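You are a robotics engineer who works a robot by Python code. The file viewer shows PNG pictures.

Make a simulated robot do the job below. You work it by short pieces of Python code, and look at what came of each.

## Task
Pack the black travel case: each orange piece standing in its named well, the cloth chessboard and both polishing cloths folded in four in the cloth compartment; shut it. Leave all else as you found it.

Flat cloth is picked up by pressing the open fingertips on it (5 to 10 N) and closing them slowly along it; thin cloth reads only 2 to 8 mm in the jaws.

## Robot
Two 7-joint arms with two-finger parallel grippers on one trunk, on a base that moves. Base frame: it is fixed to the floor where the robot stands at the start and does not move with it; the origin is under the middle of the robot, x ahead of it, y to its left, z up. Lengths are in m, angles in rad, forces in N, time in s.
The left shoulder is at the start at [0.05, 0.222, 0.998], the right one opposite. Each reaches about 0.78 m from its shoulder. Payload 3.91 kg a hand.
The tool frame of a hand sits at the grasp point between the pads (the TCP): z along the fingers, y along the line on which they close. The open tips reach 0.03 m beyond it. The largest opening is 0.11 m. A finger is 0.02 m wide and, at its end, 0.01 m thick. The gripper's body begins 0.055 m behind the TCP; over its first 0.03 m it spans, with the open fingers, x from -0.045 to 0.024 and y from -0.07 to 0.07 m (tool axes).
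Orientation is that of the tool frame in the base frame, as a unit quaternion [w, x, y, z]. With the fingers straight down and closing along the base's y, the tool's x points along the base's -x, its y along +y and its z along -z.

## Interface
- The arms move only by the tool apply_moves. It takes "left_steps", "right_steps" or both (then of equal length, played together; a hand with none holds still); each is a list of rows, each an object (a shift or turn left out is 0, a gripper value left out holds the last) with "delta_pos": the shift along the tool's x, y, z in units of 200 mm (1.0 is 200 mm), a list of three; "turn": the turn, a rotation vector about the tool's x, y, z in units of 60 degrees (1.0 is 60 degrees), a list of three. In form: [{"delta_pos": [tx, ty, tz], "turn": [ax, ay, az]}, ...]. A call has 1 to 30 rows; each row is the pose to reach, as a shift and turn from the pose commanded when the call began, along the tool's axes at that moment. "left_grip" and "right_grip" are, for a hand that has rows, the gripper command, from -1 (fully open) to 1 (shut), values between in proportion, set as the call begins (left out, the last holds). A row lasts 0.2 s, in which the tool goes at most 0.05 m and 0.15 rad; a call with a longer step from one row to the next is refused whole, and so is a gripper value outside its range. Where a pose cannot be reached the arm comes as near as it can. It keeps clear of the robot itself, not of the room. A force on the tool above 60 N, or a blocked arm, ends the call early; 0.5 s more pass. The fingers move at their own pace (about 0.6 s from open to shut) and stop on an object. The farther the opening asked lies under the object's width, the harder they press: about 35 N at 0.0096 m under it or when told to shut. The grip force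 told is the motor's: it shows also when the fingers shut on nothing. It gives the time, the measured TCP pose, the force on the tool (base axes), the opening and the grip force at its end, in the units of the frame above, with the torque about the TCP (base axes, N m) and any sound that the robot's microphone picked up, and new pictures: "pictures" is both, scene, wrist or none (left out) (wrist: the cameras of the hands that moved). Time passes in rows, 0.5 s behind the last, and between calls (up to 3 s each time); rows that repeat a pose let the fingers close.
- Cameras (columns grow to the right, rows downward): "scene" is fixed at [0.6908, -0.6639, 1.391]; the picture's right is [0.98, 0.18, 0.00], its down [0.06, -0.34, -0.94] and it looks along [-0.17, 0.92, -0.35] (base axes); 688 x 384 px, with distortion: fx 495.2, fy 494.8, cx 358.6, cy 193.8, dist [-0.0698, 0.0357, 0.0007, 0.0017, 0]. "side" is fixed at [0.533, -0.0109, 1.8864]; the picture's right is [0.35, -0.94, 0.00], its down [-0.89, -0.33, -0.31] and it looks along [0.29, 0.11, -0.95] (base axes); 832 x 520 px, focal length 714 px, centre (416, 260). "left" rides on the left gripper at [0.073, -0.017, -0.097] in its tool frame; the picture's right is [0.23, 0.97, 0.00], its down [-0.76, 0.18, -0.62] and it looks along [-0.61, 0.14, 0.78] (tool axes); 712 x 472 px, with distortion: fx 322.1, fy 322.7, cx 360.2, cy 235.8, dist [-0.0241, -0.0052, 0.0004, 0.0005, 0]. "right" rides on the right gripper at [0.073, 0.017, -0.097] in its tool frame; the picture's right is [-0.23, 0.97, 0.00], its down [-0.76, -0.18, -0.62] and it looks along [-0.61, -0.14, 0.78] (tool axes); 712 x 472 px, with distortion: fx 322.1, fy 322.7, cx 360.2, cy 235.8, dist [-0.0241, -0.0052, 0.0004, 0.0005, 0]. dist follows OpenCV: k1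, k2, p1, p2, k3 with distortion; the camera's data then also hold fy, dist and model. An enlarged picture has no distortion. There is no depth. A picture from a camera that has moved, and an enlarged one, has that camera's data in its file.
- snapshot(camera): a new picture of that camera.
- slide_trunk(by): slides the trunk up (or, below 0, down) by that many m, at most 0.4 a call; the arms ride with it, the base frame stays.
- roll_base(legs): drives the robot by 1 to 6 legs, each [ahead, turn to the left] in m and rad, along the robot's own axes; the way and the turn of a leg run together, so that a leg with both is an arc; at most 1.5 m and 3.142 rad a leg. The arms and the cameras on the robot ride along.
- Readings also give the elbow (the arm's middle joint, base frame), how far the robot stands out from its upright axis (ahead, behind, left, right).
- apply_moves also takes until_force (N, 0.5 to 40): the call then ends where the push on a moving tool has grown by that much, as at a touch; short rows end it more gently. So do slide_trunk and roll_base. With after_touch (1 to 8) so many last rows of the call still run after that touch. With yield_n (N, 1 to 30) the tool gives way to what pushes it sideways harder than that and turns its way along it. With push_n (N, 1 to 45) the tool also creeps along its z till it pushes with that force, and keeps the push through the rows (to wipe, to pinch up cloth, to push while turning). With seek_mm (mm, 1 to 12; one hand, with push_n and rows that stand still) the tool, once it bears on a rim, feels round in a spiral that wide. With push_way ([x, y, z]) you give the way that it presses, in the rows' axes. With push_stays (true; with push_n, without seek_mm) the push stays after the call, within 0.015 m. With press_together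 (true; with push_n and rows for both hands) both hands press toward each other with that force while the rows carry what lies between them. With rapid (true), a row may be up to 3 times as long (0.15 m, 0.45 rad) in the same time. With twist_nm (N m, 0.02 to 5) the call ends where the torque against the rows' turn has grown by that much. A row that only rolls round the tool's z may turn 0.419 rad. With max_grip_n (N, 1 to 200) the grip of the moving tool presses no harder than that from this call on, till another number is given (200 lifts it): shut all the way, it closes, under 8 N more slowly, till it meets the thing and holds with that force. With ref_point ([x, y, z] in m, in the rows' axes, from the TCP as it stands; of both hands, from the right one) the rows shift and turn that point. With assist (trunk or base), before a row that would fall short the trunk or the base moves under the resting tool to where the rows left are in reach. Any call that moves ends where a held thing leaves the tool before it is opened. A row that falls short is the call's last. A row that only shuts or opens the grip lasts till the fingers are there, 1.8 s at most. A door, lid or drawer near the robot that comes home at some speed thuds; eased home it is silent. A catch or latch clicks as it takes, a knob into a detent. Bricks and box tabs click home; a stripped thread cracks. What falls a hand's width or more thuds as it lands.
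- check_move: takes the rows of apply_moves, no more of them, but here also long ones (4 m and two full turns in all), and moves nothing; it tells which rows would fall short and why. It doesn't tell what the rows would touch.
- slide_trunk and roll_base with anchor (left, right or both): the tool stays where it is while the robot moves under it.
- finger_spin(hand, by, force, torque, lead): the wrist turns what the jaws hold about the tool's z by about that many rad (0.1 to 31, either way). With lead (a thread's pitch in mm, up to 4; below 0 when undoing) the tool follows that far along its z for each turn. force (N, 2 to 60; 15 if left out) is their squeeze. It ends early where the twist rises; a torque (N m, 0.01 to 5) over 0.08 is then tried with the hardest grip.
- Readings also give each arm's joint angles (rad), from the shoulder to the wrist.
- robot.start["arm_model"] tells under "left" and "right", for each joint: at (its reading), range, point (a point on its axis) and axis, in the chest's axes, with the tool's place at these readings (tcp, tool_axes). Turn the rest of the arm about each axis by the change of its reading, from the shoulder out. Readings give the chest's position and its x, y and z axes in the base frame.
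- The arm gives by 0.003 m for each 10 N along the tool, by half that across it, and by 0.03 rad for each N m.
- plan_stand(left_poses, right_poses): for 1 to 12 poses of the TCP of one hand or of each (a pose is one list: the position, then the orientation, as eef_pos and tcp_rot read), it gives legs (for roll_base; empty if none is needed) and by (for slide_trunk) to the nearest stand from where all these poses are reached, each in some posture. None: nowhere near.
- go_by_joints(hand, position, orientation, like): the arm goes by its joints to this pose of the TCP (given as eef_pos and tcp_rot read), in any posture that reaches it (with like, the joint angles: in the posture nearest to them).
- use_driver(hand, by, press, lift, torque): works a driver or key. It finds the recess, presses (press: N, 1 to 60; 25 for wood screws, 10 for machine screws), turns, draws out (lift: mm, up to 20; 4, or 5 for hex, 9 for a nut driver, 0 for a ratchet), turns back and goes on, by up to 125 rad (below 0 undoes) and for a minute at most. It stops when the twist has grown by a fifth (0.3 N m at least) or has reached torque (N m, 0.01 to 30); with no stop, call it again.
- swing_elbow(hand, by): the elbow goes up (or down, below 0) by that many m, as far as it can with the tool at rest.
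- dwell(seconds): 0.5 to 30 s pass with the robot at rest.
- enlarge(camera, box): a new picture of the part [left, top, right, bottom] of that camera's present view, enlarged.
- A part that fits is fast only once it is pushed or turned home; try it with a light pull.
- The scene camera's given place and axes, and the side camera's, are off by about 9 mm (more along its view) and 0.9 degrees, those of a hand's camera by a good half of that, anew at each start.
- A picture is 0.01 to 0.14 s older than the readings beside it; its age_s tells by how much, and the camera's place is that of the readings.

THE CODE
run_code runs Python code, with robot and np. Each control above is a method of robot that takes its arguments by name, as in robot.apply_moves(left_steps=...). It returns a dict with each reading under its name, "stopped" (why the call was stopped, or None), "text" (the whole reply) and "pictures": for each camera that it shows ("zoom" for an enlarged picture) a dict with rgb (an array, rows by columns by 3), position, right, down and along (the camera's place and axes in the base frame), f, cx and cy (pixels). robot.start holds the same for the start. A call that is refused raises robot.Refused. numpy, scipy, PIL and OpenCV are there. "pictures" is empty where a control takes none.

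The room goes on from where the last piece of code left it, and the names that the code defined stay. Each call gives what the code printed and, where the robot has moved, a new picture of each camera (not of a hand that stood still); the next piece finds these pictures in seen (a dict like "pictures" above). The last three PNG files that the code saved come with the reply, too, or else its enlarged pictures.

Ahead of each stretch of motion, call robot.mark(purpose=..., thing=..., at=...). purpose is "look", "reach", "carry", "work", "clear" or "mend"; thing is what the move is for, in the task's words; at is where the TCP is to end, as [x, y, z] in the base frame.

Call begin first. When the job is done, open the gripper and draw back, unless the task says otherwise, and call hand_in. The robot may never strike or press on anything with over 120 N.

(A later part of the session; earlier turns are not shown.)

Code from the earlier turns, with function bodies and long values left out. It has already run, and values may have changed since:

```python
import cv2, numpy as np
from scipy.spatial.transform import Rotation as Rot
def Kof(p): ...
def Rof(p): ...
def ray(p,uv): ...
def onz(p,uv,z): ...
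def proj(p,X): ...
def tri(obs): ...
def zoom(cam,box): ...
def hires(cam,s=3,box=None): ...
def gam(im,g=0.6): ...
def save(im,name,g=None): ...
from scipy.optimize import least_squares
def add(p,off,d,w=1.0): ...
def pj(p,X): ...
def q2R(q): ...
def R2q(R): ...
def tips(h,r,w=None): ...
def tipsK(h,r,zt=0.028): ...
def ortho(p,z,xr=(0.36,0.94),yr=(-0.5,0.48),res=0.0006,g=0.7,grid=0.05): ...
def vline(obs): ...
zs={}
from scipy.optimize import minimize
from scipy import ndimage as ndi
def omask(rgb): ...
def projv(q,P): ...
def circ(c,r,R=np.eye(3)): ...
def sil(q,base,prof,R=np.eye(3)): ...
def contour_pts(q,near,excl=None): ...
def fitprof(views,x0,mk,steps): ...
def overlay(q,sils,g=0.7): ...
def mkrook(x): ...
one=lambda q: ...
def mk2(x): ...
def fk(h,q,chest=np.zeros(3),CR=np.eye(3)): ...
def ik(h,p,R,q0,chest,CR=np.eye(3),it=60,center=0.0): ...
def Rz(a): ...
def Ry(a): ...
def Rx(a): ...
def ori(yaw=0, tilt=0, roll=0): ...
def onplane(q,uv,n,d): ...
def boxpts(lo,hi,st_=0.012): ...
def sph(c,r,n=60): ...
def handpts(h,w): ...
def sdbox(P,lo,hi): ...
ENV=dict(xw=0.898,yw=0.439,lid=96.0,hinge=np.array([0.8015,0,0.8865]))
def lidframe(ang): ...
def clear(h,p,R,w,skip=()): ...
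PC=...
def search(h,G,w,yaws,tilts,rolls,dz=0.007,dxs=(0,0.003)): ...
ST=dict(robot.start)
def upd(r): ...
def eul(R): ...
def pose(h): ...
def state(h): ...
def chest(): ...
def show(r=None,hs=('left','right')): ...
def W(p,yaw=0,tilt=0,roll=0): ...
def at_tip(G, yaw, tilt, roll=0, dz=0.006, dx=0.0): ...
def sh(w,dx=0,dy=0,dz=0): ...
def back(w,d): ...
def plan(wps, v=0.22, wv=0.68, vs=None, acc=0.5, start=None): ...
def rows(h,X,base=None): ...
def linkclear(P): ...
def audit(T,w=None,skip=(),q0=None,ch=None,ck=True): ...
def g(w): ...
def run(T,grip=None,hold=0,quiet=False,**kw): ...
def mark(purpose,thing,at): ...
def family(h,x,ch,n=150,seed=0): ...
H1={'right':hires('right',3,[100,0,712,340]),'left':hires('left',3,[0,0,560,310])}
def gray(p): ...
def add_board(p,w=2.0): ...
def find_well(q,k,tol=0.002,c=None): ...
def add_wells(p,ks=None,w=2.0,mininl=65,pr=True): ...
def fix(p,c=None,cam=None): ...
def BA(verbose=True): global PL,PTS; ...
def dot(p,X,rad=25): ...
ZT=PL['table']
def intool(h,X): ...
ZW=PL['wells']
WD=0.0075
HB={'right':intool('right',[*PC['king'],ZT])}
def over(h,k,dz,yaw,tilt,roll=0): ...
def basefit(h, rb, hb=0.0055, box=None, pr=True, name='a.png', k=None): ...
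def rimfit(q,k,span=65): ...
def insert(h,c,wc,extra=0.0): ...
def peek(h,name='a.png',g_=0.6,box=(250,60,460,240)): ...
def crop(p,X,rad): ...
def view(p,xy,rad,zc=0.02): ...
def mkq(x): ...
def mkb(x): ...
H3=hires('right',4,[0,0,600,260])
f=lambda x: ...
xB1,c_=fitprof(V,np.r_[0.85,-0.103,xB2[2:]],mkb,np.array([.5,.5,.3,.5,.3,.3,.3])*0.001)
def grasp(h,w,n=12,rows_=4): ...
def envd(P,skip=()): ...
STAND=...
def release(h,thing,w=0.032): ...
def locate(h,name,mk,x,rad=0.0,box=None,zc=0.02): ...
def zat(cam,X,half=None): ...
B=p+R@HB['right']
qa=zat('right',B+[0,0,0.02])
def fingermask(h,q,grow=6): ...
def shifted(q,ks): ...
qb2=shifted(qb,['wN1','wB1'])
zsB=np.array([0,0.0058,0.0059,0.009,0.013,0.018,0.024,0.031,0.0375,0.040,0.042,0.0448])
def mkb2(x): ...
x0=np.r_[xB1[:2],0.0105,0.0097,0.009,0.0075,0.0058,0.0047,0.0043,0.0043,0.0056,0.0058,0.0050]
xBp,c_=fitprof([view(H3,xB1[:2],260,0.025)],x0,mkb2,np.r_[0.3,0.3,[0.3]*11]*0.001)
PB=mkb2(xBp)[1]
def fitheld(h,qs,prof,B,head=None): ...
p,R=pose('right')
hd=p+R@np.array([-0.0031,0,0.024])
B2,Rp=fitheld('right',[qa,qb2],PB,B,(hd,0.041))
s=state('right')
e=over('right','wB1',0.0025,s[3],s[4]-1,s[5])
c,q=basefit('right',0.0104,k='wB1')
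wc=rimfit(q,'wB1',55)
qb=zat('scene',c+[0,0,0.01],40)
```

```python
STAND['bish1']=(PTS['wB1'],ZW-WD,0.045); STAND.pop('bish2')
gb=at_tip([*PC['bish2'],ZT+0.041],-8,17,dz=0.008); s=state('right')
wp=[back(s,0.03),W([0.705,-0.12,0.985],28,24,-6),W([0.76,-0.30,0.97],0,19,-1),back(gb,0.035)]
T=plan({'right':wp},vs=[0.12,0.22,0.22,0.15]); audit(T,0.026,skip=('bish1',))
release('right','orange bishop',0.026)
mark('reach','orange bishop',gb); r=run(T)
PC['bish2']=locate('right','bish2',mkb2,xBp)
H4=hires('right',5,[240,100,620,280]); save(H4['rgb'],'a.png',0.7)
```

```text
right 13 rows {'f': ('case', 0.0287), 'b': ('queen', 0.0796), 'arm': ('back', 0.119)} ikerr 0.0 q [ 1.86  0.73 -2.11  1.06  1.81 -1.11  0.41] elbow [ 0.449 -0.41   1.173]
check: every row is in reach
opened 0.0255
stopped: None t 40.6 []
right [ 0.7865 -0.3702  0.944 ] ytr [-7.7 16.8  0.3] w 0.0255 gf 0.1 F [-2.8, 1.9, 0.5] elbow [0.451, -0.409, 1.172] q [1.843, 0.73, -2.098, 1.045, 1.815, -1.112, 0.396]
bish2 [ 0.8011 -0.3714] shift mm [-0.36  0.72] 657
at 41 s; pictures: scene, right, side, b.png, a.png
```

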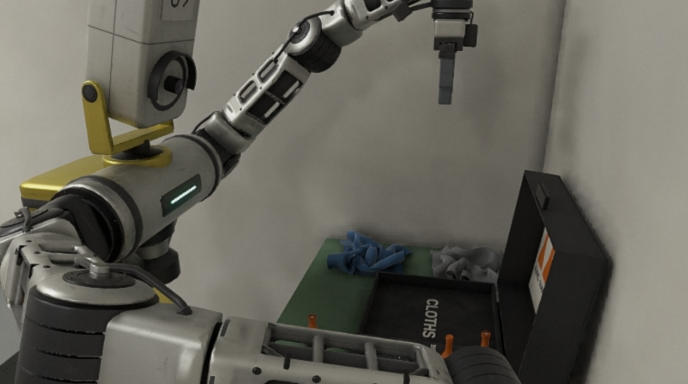

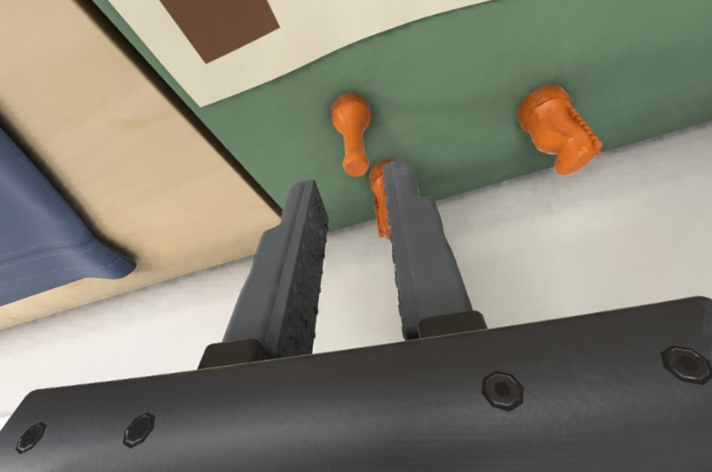

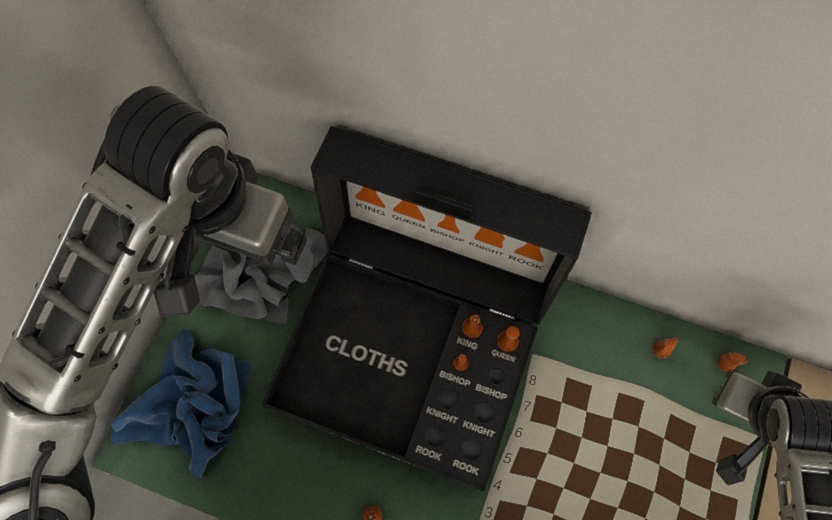

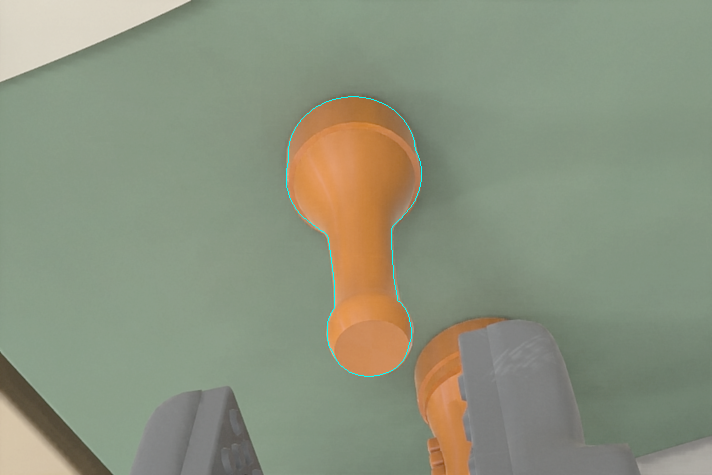

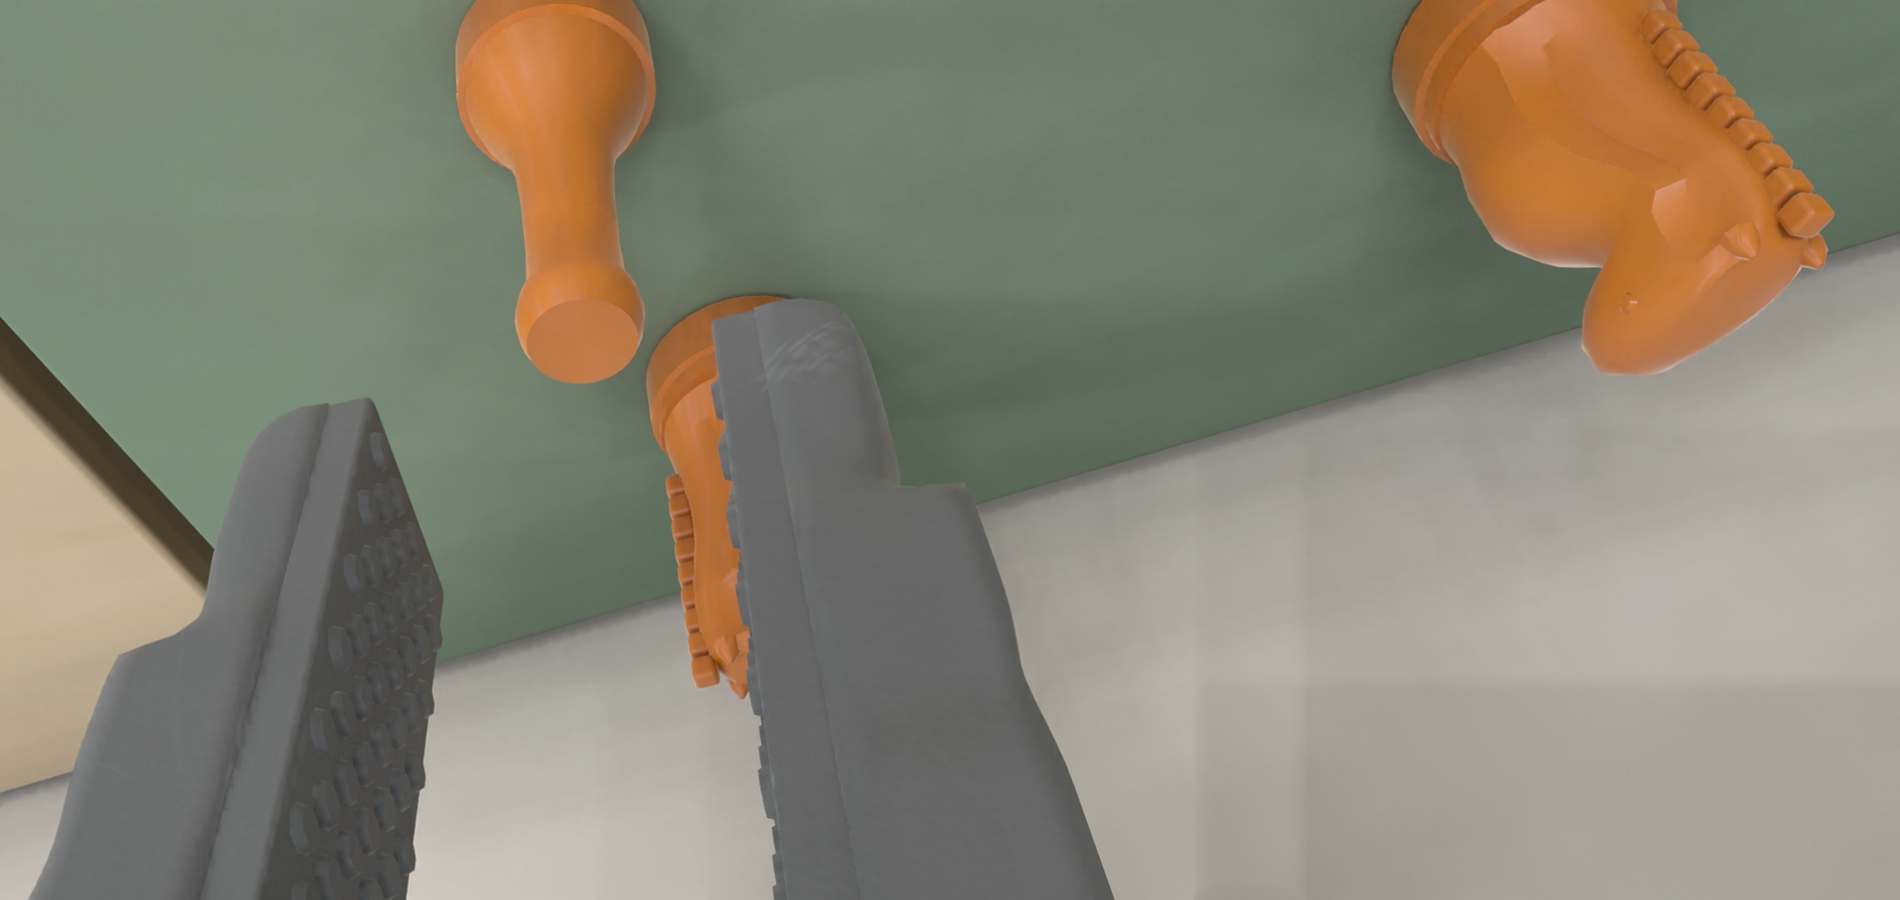

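```python
gb=at_tip([*PC['bish2'],ZT+0.041],-8,17,dz=0.008)
r=run(plan({'right':[back(gb,0.012),gb]},vs=[0.1,0.05]),quiet=True); print(intool('right',[*PC['bish2'],ZT+0.041]))
r=grasp('right',gb)
z=zoom('right',[250,70,460,250]); z['cam']='right'; qz=fix(z); save(overlay(qz,[sil(qz,(*PC['bish2'],ZT),PB)],0.55),'c.png')
assert 0.009<ST['right_grip_width']<0.0135
HB['right']=intool('right',[*PC['bish2'],ZT])
s=state('right'); e=over('right','wB2',0.0035,10,s[4],s[5])
wp=[sh(s,-0.006,0.003,0.025),W([0.735,-0.24,e[2]+0.025],2,*s[4:]),sh(e,0,-0.025,0.02),sh(e,0,0,0.007),e]
T=plan({'right':wp},vs=[0.15,0.22,0.22,0.12,0.05]); audit(T)
mark('carry','orange bishop',over('right','wB2',-WD,10,s[4],s[5]))
r=run(T)
c,q=basefit('right',0.0104,k='wB2'); wc=rimfit(q,'wB2',55); print((wc-c)*1000)
```

```text
[ 0.0013 -0.0002  0.0218]
stopped: None t 42.9 []
right [ 0.7947 -0.3703  0.9117] ytr [-7.8 17.  -0.1] w 0.0108 gf 14.1 F [-0.8, 0.4, 2.1] elbow [0.46, -0.401, 1.154] q [1.759, 0.696, -2.084, 0.983, 1.801, -1.059, 0.384]
right 12 rows {'f': ('bish1', 0.0286), 'b': ('queen', 0.0763), 'arm': ('back', 0.112)} ikerr 0.0002 q [ 1.91  0.3  -2.04  1.49  1.69 -1.08  0.97] elbow [ 0.499 -0.296  1.208]
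check: every row is in reach
stopped: None t 45.6 []
right [ 0.7092 -0.0564  0.9442] ytr [ 9.9 17.1 -0.2] w 0.0105 gf 13.7 F [-1.2, -0.8, 0.8] elbow [0.499, -0.294, 1.208] q [1.92, 0.3, -2.044, 1.487, 1.691, -1.077, 0.97]
foot [ 0.7161 -0.0552  0.8835] vs expected (mm) [0.29 0.36 0.  ] fit 0.42 ('off well (mm)', array([0.61, 1.02, 2.39]))
rim vs map (mm) [-0.06  0.28] n 50
[-0.671  -0.7382 -2.4823]
at 46 s; pictures: scene, right, side, c.png, a.png
```

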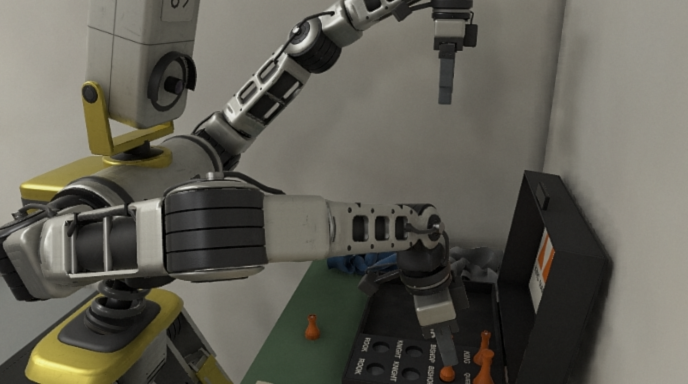

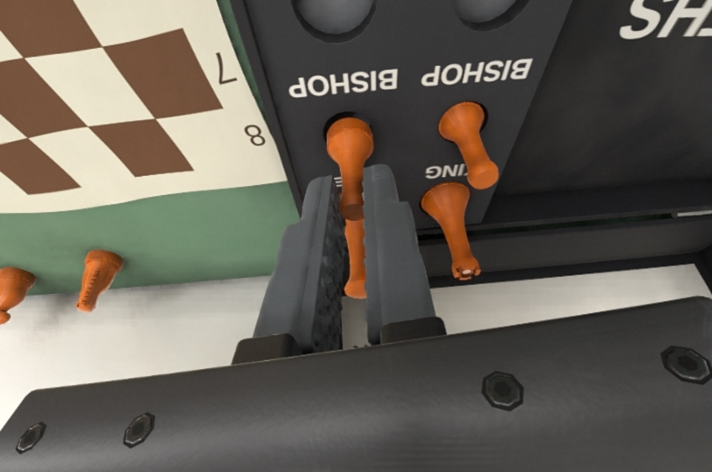

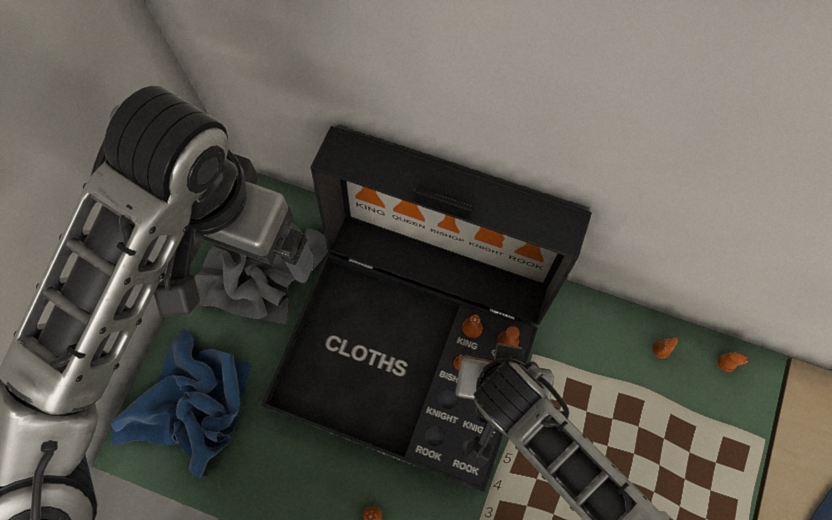

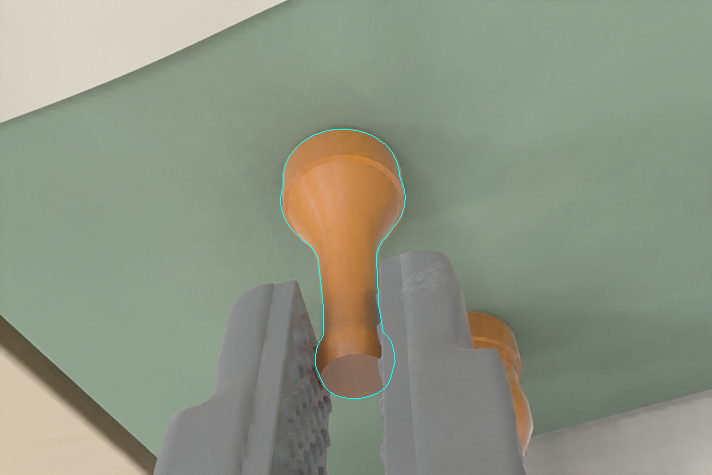

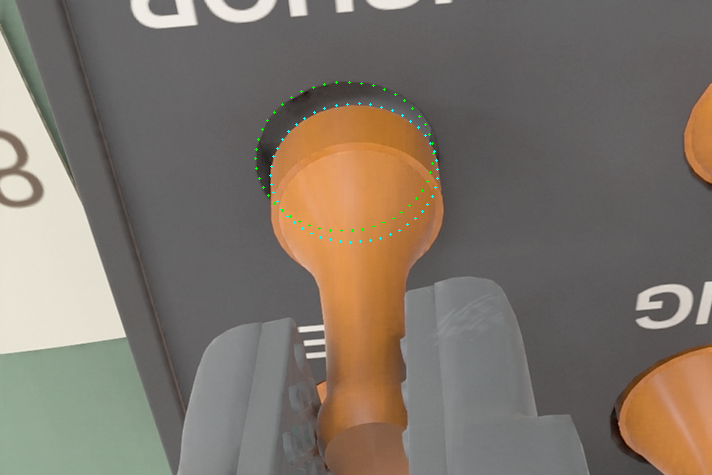

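```python
r=insert('right',c,wc); z=peek('right')
q3,q4,q2=fix(H3),fix(H4),fix(zs['far2'])
K1=dict(earR=[(q3,(707,672)),(q4,(1741,241)),(q2,(197,112))],earL=[(q3,(767,686)),(q4,(1815,255)),(q2,(175,88))],mane=[(q3,(740,668)),(q4,(1806,214)),(q2,(178,111))],eyeR=[(q3,(698,706)),(q4,(1628,302))])
K2=dict(earL=[(q3,(135,853)),(q2,(657,196))],earR=[(q3,(177,888)),(q2,(667,166))],mane=[(q3,(135,872)),(q2,(679,189)),(q4,(706,674))],eyeL=[(q3,(211,823)),(q2,(603,185))])
for K in(K1,K2):
    for k,o in K.items(): X,e=tri(o); print(k,X,round(X[2]-ZT,4),e)
def footfit(q,B,rb,span=62):
    a=q['rgb'].astype(np.float32); O=ndi.gaussian_filter(a[...,0]-a[...,2],0.8)
    d=(q['position']-B)[:2]; th=np.arctan2(d[1],d[0])+np.radians(np.linspace(-span,span,50)); U=np.stack([np.cos(th),np.sin(th),0*th],-1); c=np.array(B,float)
    for tl in(0.005,0.0015):
        rr=rb+np.linspace(-tl,tl,101); uv=projv(q,c+U[:,None]*rr[None,:,None]); I=ndi.map_coordinates(O,[uv[...,1],uv[...,0]],order=1,mode='nearest')
        D=-np.gradient(I,axis=1); j=D.argmax(1); P=c[:2]+U[:,:2]*rr[j][:,None]
        f=least_squares(lambda x:(np.linalg.norm(P-x,axis=1)-rb)/0.0001,c[:2],loss='cauchy',x_scale=0.001); c[:2]=f.x
    return c,np.abs(f.fun).mean()
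for k in('kn1','kn2'):
    for q_ in(q3,q2): print(k,footfit(q_,np.r_[PC[k],ZT],0.0132))
```

```text
stopped: None t 47.0 []
right [ 0.7083 -0.0574  0.9341] ytr [10.  17.1 -0.1] w 0.0105 gf 13.5 F [-1.1, 1.0, 1.2] elbow [0.5, -0.295, 1.203] q [1.902, 0.304, -2.053, 1.496, 1.672, -1.059, 0.983]
foot z 0.8733756137695274 floor 0.8734926734489624
earR [ 0.8328 -0.2707  0.8972] 0.0462 [0.0002, 0.0002, 0.0002]
earL [ 0.8364 -0.2643  0.8979] 0.047 [0.0001, 0.0001, 0.0001]
mane [ 0.8317 -0.2659  0.8977] 0.0468 [0.0007, 0.0006, 0.0004]
eyeR [ 0.8405 -0.2779  0.8944] 0.0434 [0.0005, 0.0005]
earL [ 0.8502 -0.3733  0.8976] 0.0466 [0.0, 0.0]
earR [ 0.8574 -0.3734  0.8991] 0.0481 [0.0002, 0.0002]
mane [ 0.8534 -0.3768  0.8981] 0.0471 [0.0003, 0.0007, 0.0007]
eyeL [ 0.8498 -0.3625  0.8939] 0.043 [0.0002, 0.0002]
kn1 (array([ 0.8416, -0.2722,  0.851 ]), np.float64(0.35627187030402707))
kn1 (array([ 0.8413, -0.2721,  0.851 ]), np.float64(2.727166721726269))
kn2 (array([ 0.8553, -0.3667,  0.851 ]), np.float64(0.7609154519560037))
kn2 (array([ 0.8549, -0.3661,  0.851 ]), np.float64(0.7418229178825928))
at 47 s; pictures: scene, right, side, a.png
```

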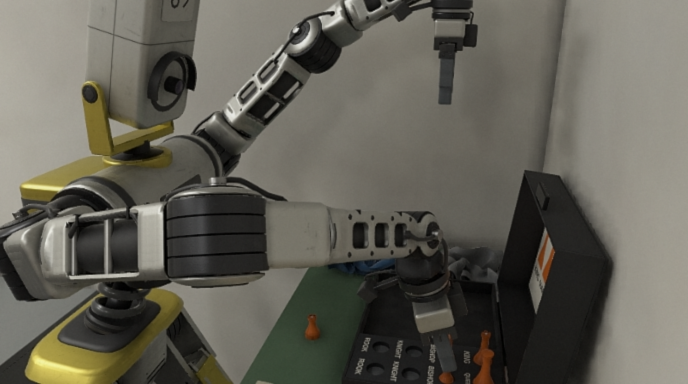

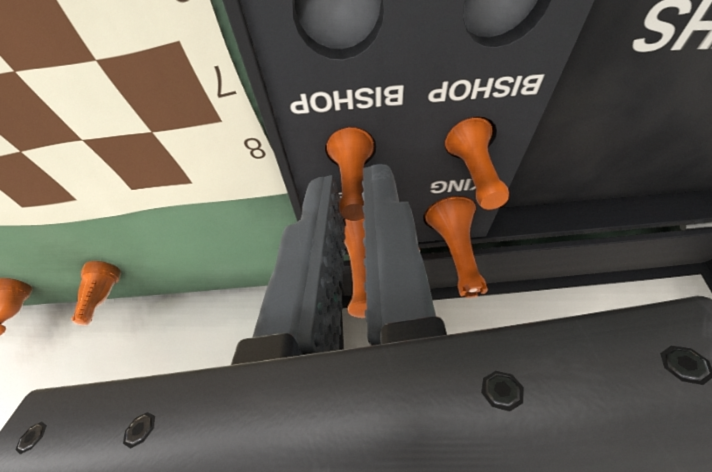

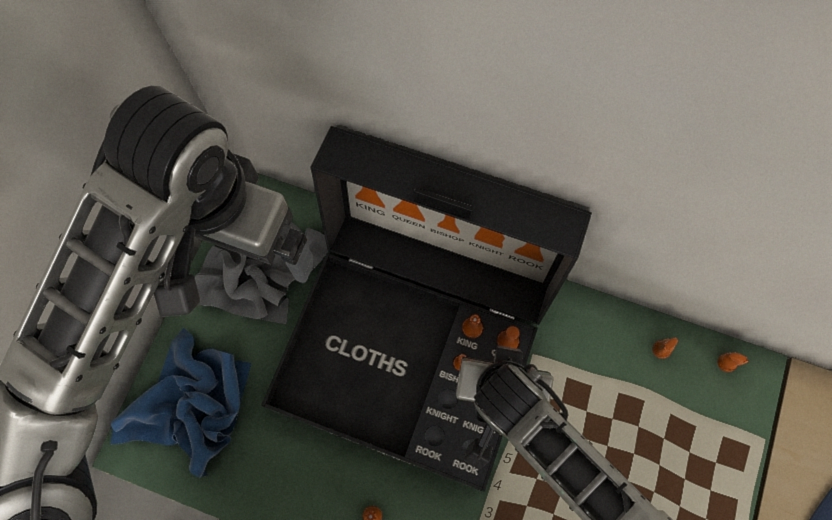

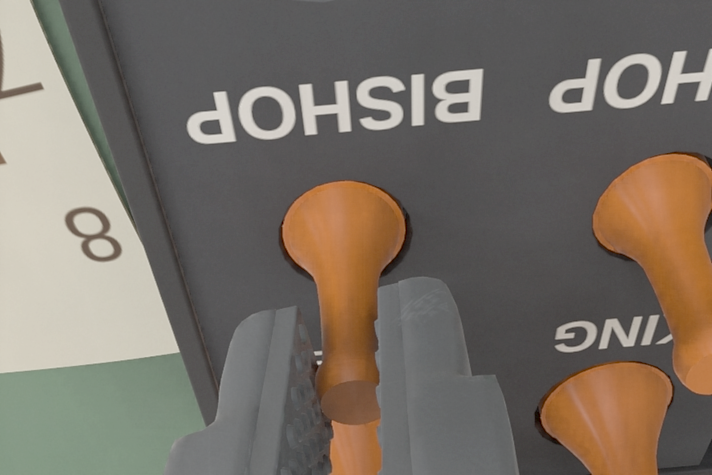

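```python
def rect(q,O,U,V,su,sv,res):
    a,b=np.meshgrid(np.arange(0,su,res),np.arange(0,sv,res)); uv=projv(q,O+a[...,None]*U+b[...,None]*V).astype(np.float32)
    return cv2.remap(q['rgb'],uv[...,0],uv[...,1],cv2.INTER_CUBIC)
u,n=lidframe(96); O=ENV['hinge']+n*0.059+u*0.2+[0,0.24,0]
a=rect(fix(H1['right']),O,np.array([0,-1.,0]),-u,0.33,0.17,0.0003); b=rect(fix(H1['left']),O,np.array([0,-1.,0]),-u,0.33,0.17,0.0003)
save(np.vstack([a,b]),'a.png',0.7)
```

```text
at 47 s; pictures: a.png
```

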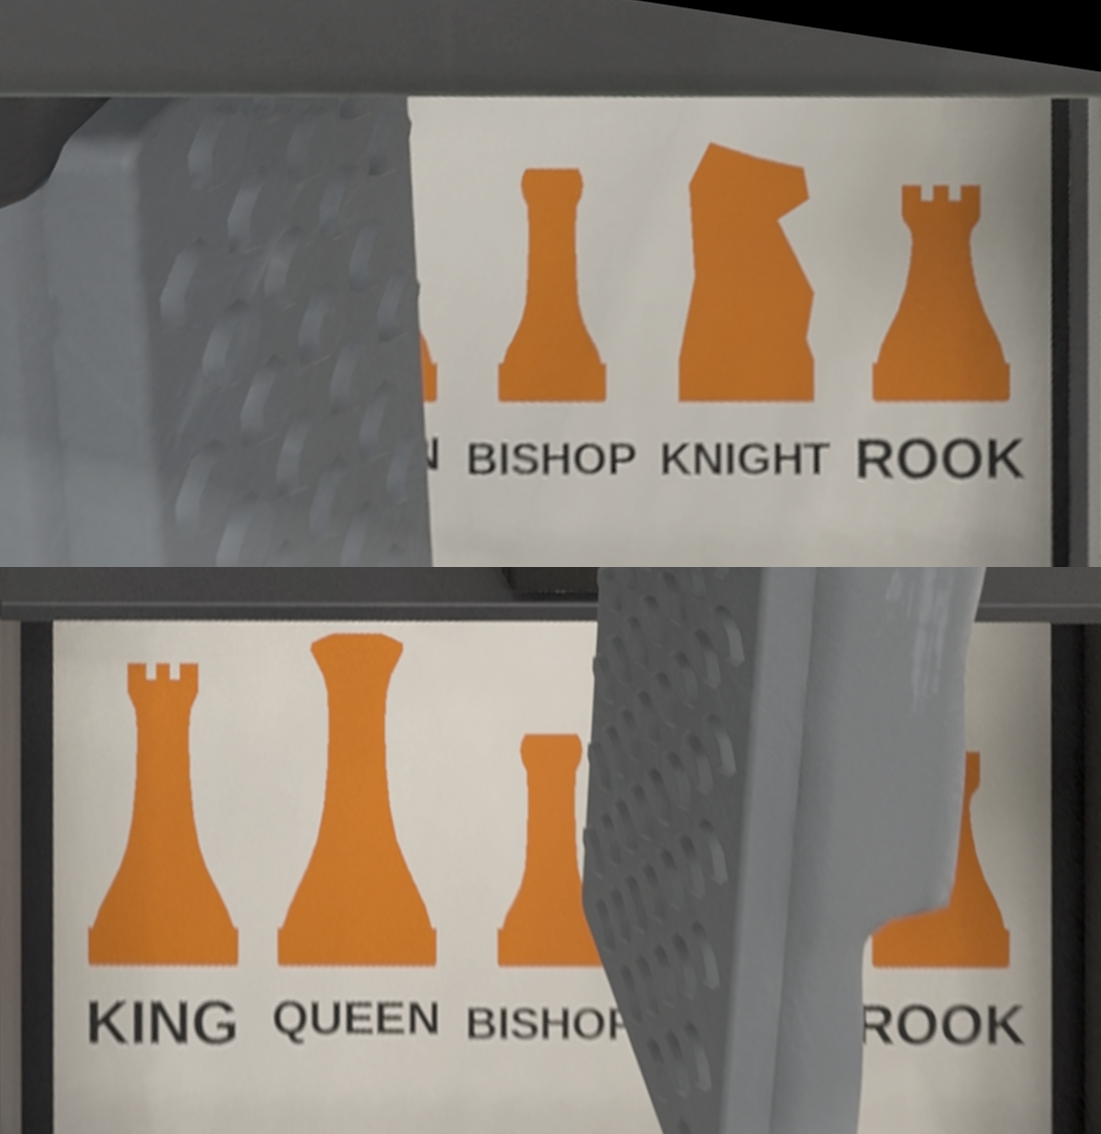

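```python
STAND['bish2']=(PTS['wB2'],ZW-WD,0.045); STAND.pop('kn1'); PC['kn1']=np.array([0.8415,-0.2722]); PC['kn2']=np.array([0.8551,-0.3664])
gn=at_tip([*PC['kn1'],ZT+0.041],-31,22,dz=0.009); s=state('right')
wp=[back(s,0.03),W([0.73,-0.13,0.982],-4,18),W([0.79,-0.225,0.965],-25,21),back(gn,0.035)]
T=plan({'right':wp},vs=[0.12,0.22,0.22,0.15]); audit(T,0.03,skip=('bish2',))
release('right','orange bishop',0.03)
mark('reach','orange knight',gn); r=run(T)
qz=zat('right',[*PC['kn1'],ZT+0.025]); cf,e_=footfit(qz,np.r_[PC['kn1'],ZT],0.0132); print(cf,e_,(cf[:2]-PC['kn1'])*1000)
save(overlay(qz,[sil(qz,cf,[(0,0.0132),(0.007,0.0132)])],0.6),'a.png')
```

```text
right 10 rows {'f': ('bish1', 0.0188), 'b': ('back', 0.0423), 'arm': ('back', 0.087)} ikerr 0.0 q [ 1.82  0.4  -2.15  0.95  1.7  -1.13  1.08] elbow [ 0.498 -0.324  1.177]
check: every row is in reach
opened 0.0304
stopped: None t 49.9 []
right [ 0.824  -0.2627  0.943 ] ytr [-31.   21.9  -0.1] w 0.0304 gf 0.1 F [-1.2, 0.1, 1.8] elbow [0.498, -0.324, 1.177] q [1.822, 0.4, -2.154, 0.948, 1.705, -1.133, 1.073]
[ 0.8405 -0.2713  0.851 ] 0.23516333067454226 [-0.9699  0.8936]
at 50 s; pictures: scene, right, side, a.png
```

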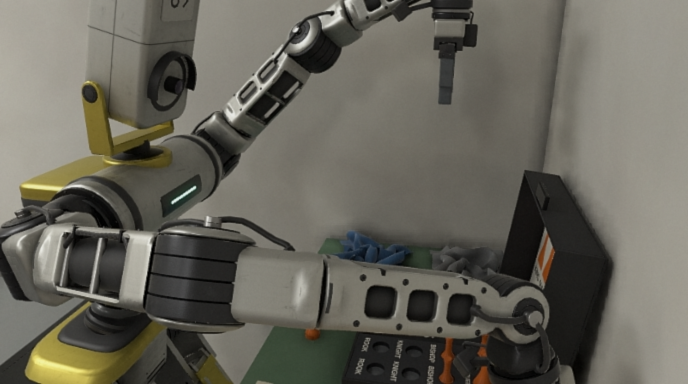

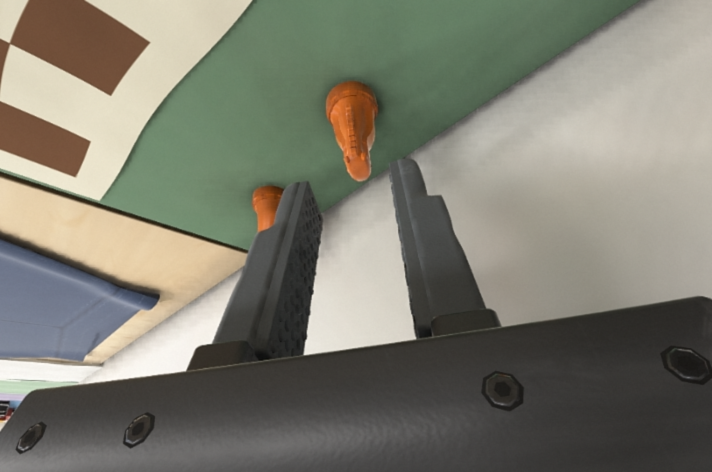

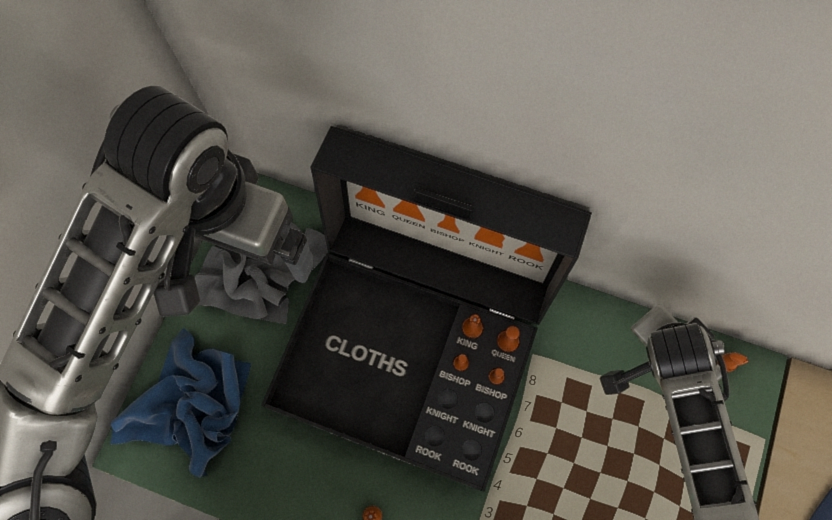

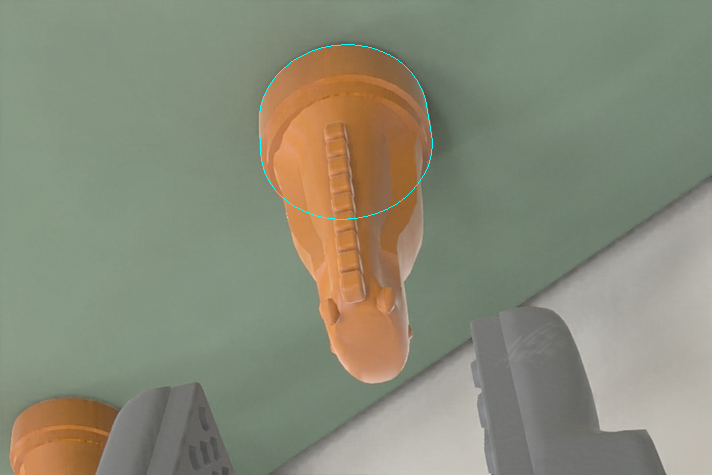

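```python
PC['kn1']=cf[:2]; gn=at_tip([*PC['kn1'],ZT+0.041],-31,22,dz=0.008)
r=run(plan({'right':[back(gn,0.012),gn]},vs=[0.1,0.05]),quiet=True); print(intool('right',[*PC['kn1'],ZT+0.041]))
r=grasp('right',gn)
qz=zat('right',[*PC['kn1'],ZT+0.025]); cf,e_=footfit(qz,np.r_[PC['kn1'],ZT],0.0132); print(cf,e_,(cf[:2]-PC['kn1'])*1000)
save(overlay(qz,[sil(qz,cf,[(0,0.0132),(0.007,0.0132)])],0.6),'a.png')
```

```text
[0.0002 0.     0.0214]
stopped: None t 52.8 []
right [ 0.8331 -0.2666  0.9112] ytr [-31.3  21.9   0.1] w 0.0127 gf 10.0 F [-2.9, 1.3, 0.6] elbow [0.505, -0.316, 1.154] q [1.735, 0.372, -2.136, 0.855, 1.691, -1.091, 1.047]
[ 0.8405 -0.2716  0.851 ] 0.20059843042303377 [-0.0607 -0.25  ]
at 53 s; pictures: scene, right, side, a.png
```

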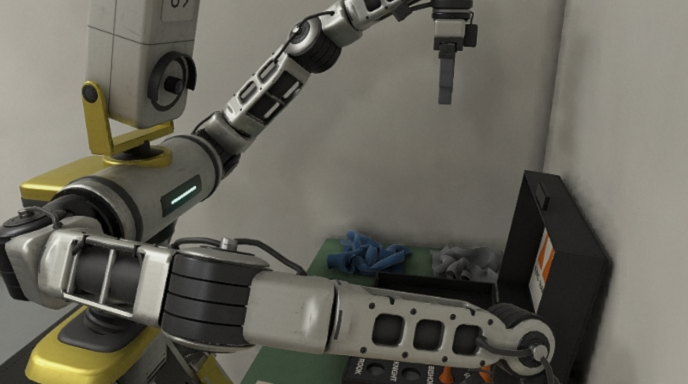

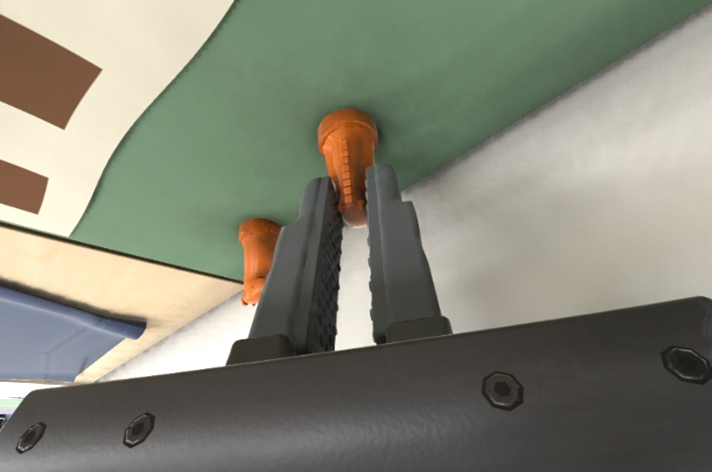

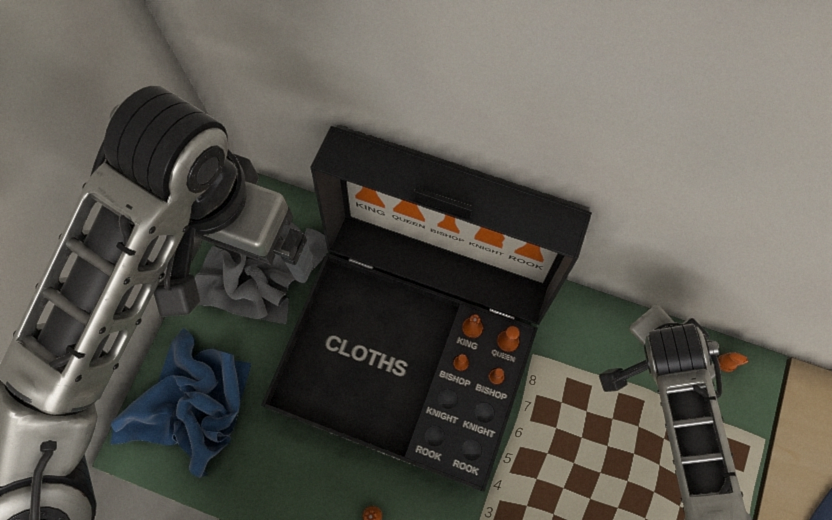

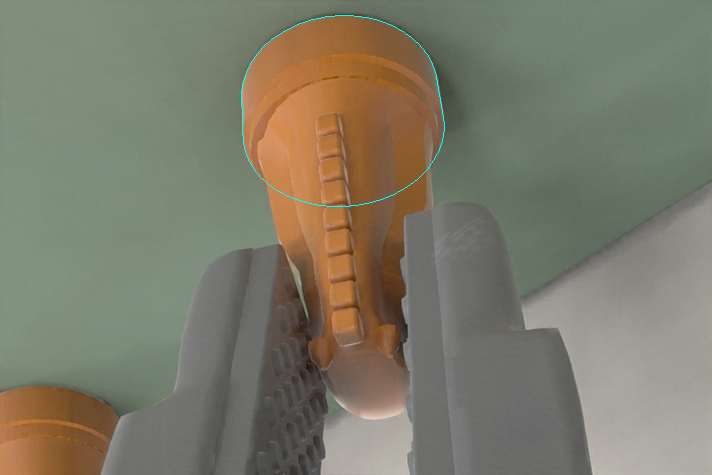

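```python
HB['right']=intool('right',cf)
s=state('right'); e=over('right','wN1',0.0035,10,s[4],s[5])
wp=[sh(s,-0.01,0.004,0.025),W([0.70,-0.16,e[2]+0.025],-8,*s[4:]),sh(e,0,-0.03,0.02),sh(e,0,0,0.007),e]
T=plan({'right':wp},vs=[0.15,0.22,0.22,0.12,0.05]); audit(T)
mark('carry','orange knight',over('right','wN1',-WD,10,s[4],s[5]))
r=run(T)
c,q=basefit('right',0.0132,k='wN1'); wc=rimfit(q,'wN1',55); print((wc-c)*1000)
```

```text
right 12 rows {'f': ('case', 0.0319), 'b': ('back', 0.0364), 'arm': ('back', 0.081)} ikerr 0.0001 q [ 1.98  0.22 -2.04  1.71  1.54 -1.04  1.32] elbow [ 0.497 -0.271  1.227]
check: every row is in reach
stopped: None t 55.5 []
right [ 0.6531 -0.0036  0.9453] ytr [10.  22.1  0.2] w 0.0127 gf 10.2 F [-2.3, 1.8, 0.4] elbow [0.499, -0.274, 1.22] q [1.957, 0.232, -2.012, 1.712, 1.518, -1.066, 1.326]
foot [ 0.6626 -0.0021  0.8851] vs expected (mm) [0.42 0.27 0.  ] fit 0.46 ('off well (mm)', array([0.92, 0.07, 4.15]))
rim vs map (mm) [-0.18  0.17] n 53
[-1.1039  0.1054 -4.1048]
at 56 s; pictures: scene, right, side, a.png
```

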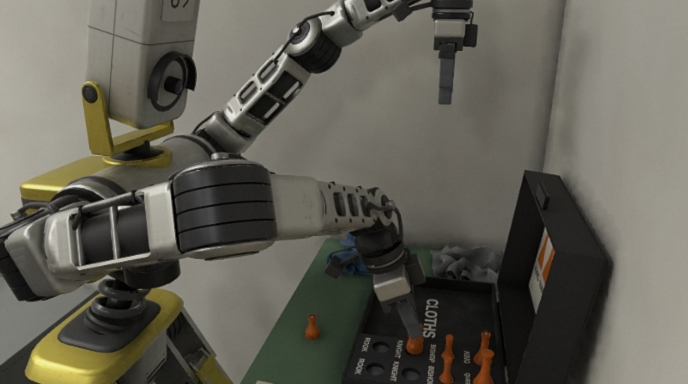

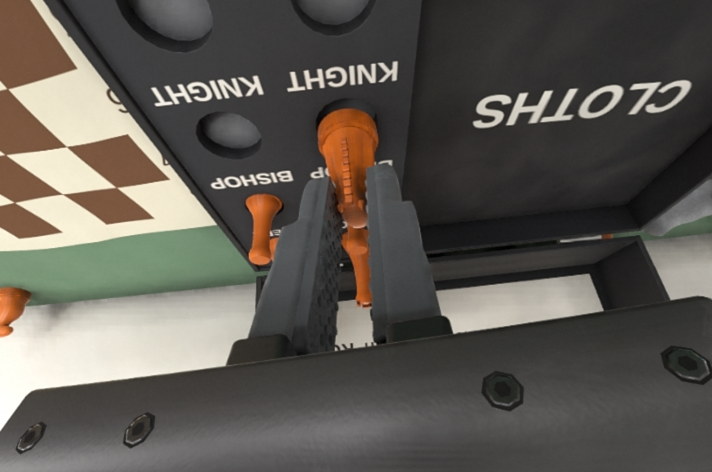

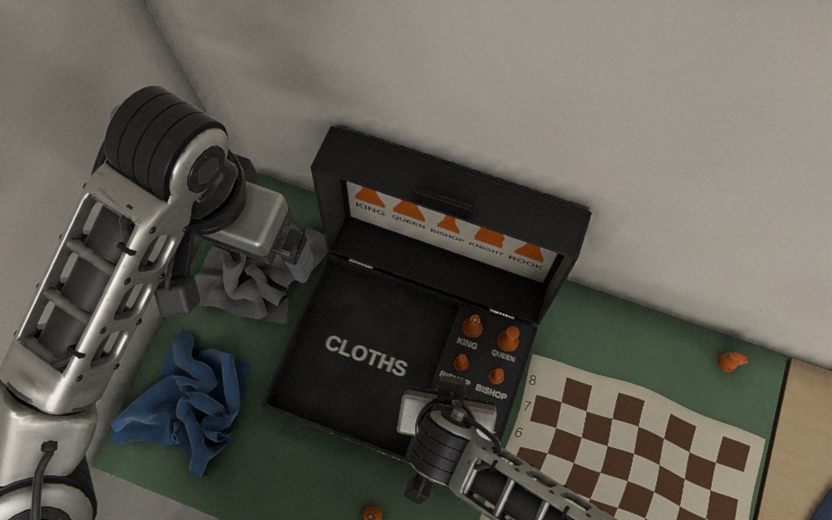

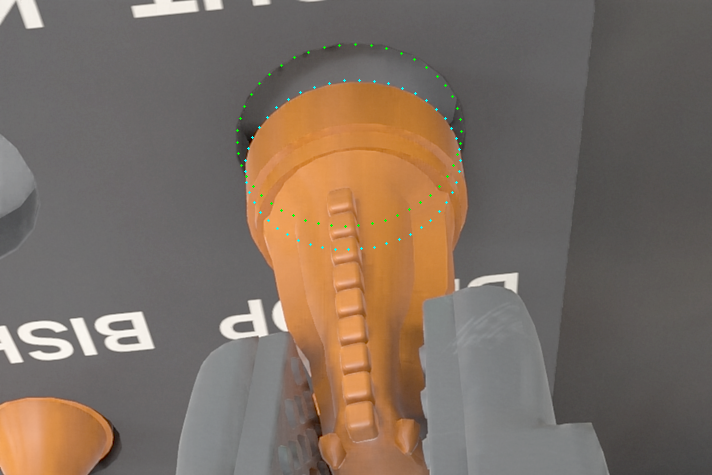

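```python
r=insert('right',c,wc); z=peek('right'); qb=zat('scene',c+[0,0,0.01],40); save(qb['rgb'],'b.png',0.6)
```

```text
stopped: None t 56.9 []
right [ 0.6515 -0.0038  0.9333] ytr [10.  22.1  0.2] w 0.0127 gf 9.7 F [-0.5, 1.7, 1.7] elbow [0.501, -0.273, 1.214] q [1.936, 0.229, -2.025, 1.719, 1.487, -1.052, 1.349]
foot z 0.8730974757922029 floor 0.8734926734489624
at 57 s; pictures: scene, right, side, a.png, b.png
```

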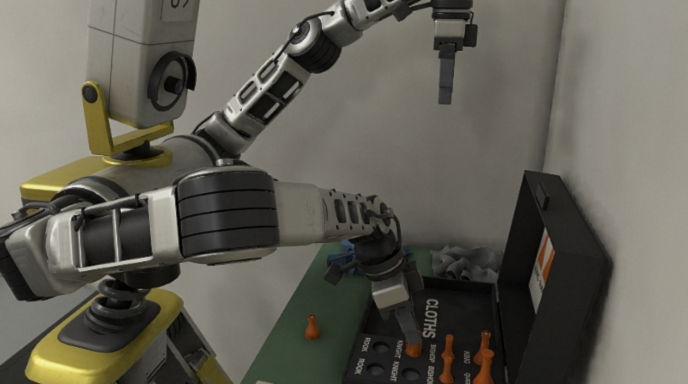

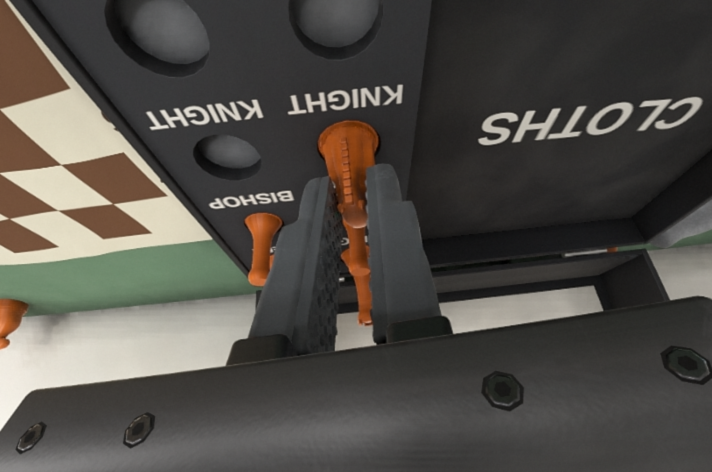

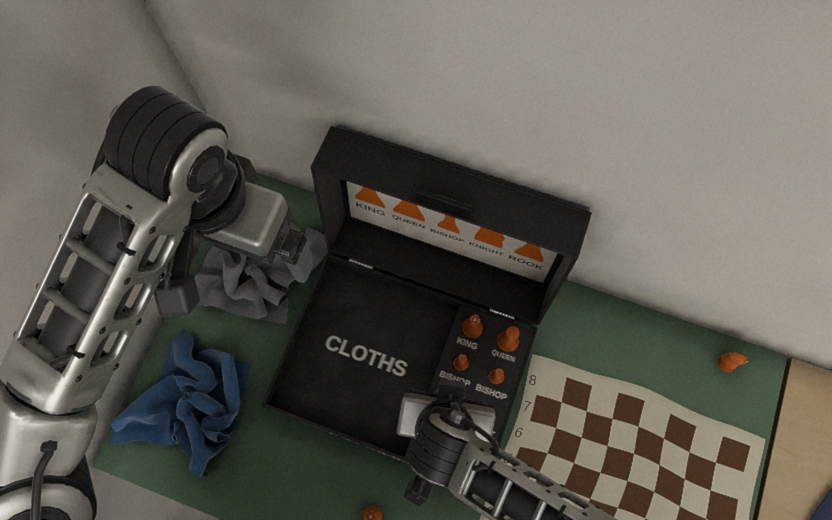

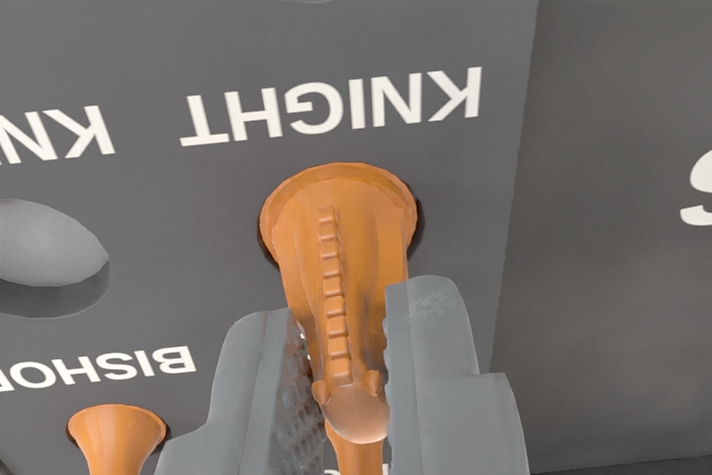

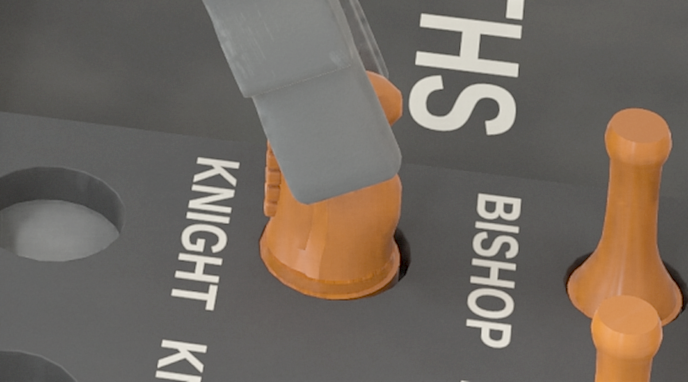

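```python
p,R=pose('right'); B=p+R@HB['right']; print(B,PTS['wN1'])
qb=zat('scene',B+[0,0,0.012],20); im=gam(qb['rgb'],0.55).copy()
for X,col in[(circ(B+[0,0,0.007],0.0132),(0,255,255)),(circ([*PTS['wN1'][:2],ZW],0.0139),(0,255,0))]:
    for u in projv(qb,X): cv2.circle(im,(int(round(u[0])),int(round(u[1]))),1,col,-1)
save(im,'a.png')
qa=zat('right',B+[0,0,0.012],50); im=gam(qa['rgb'],0.55).copy()
for X,col in[(circ(B+[0,0,0.007],0.0132),(0,255,255)),(circ([*PTS['wN1'][:2],ZW],0.0139),(0,255,0))]:
    for u in projv(qa,X): cv2.circle(im,(int(round(u[0])),int(round(u[1]))),1,col,-1)
save(im,'b.png')
```

```text
[ 0.6605 -0.0026  0.8731] [ 0.6616 -0.0022  0.8809]
at 57 s; pictures: a.png, b.png
```

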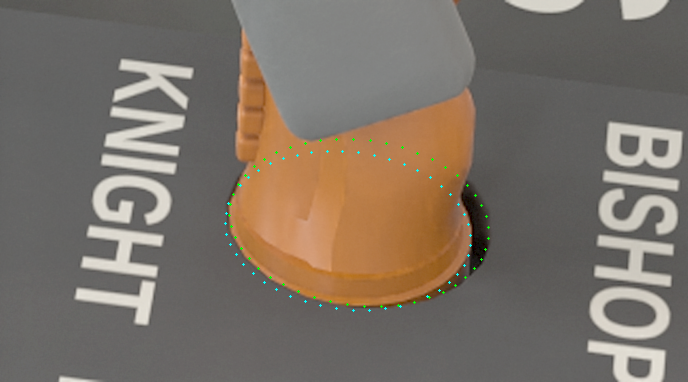

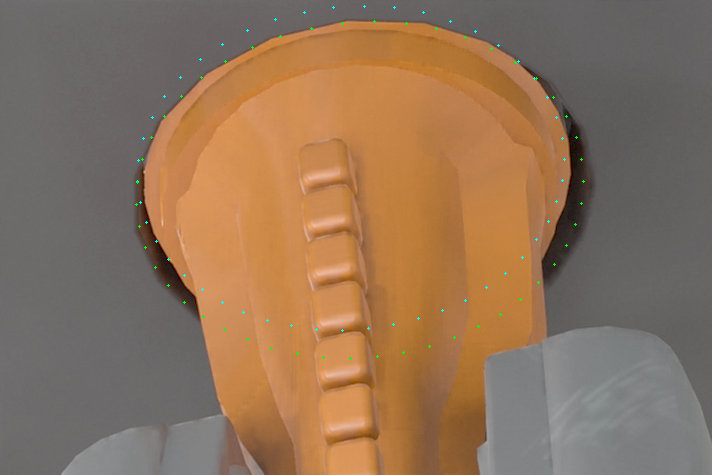

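```python
STAND['kn1']=(PTS['wN1'],ZW-WD,0.05); STAND.pop('kn2')
hd=np.array([np.cos(np.radians(84)),np.sin(np.radians(84))])
gn=at_tip([*(PC['kn2']+0.0005*hd),ZT+0.040],-6,24,dz=0.009); s=state('right')
wp=[back(s,0.035),W([0.68,-0.12,0.985],4,23),W([0.79,-0.31,0.97],-4,24),back(gn,0.038)]
T=plan({'right':wp},vs=[0.12,0.22,0.22,0.15]); audit(T,0.038,skip=('kn1',))
release('right','orange knight',0.038)
mark('reach','orange knight',gn); r=run(T)
qz=zat('right',[*PC['kn2'],ZT+0.025]); cf,e_=footfit(qz,np.r_[PC['kn2'],ZT],0.0132); print(cf,e_,(cf[:2]-PC['kn2'])*1000)
im=overlay(qz,[sil(qz,cf,[(0,0.0132),(0.007,0.0132)])],0.6)
for a,zz in[(0.012,0.039),(-0.011,0.0415)]: cv2.circle(im,tuple(int(v) for v in projv(qz,cf+np.r_[hd*a,zz])),3,(0,255,0),-1)
save(im,'a.png')
```

```text
right 14 rows {'f': ('case', 0.0315), 'b': ('back', 0.0478), 'arm': ('back', 0.095)} ikerr 0.0 q [ 1.76  0.64 -2.03  0.87  1.78 -1.01  0.32] elbow [ 0.47  -0.386  1.156]
check: every row is in reach
opened 0.0378
stopped: None t 60.7 []
right [ 0.8318 -0.3627  0.9433] ytr [-5.7 23.6  0.2] w 0.0378 gf 0.0 F [-1.7, 2.0, 2.6] elbow [0.471, -0.385, 1.155] q [1.749, 0.634, -2.007, 0.862, 1.778, -1.023, 0.309]
[ 0.8547 -0.3657  0.851 ] 0.2503856785413951 [-0.4118  0.6947]
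at 61 s; pictures: scene, right, side, a.png
```

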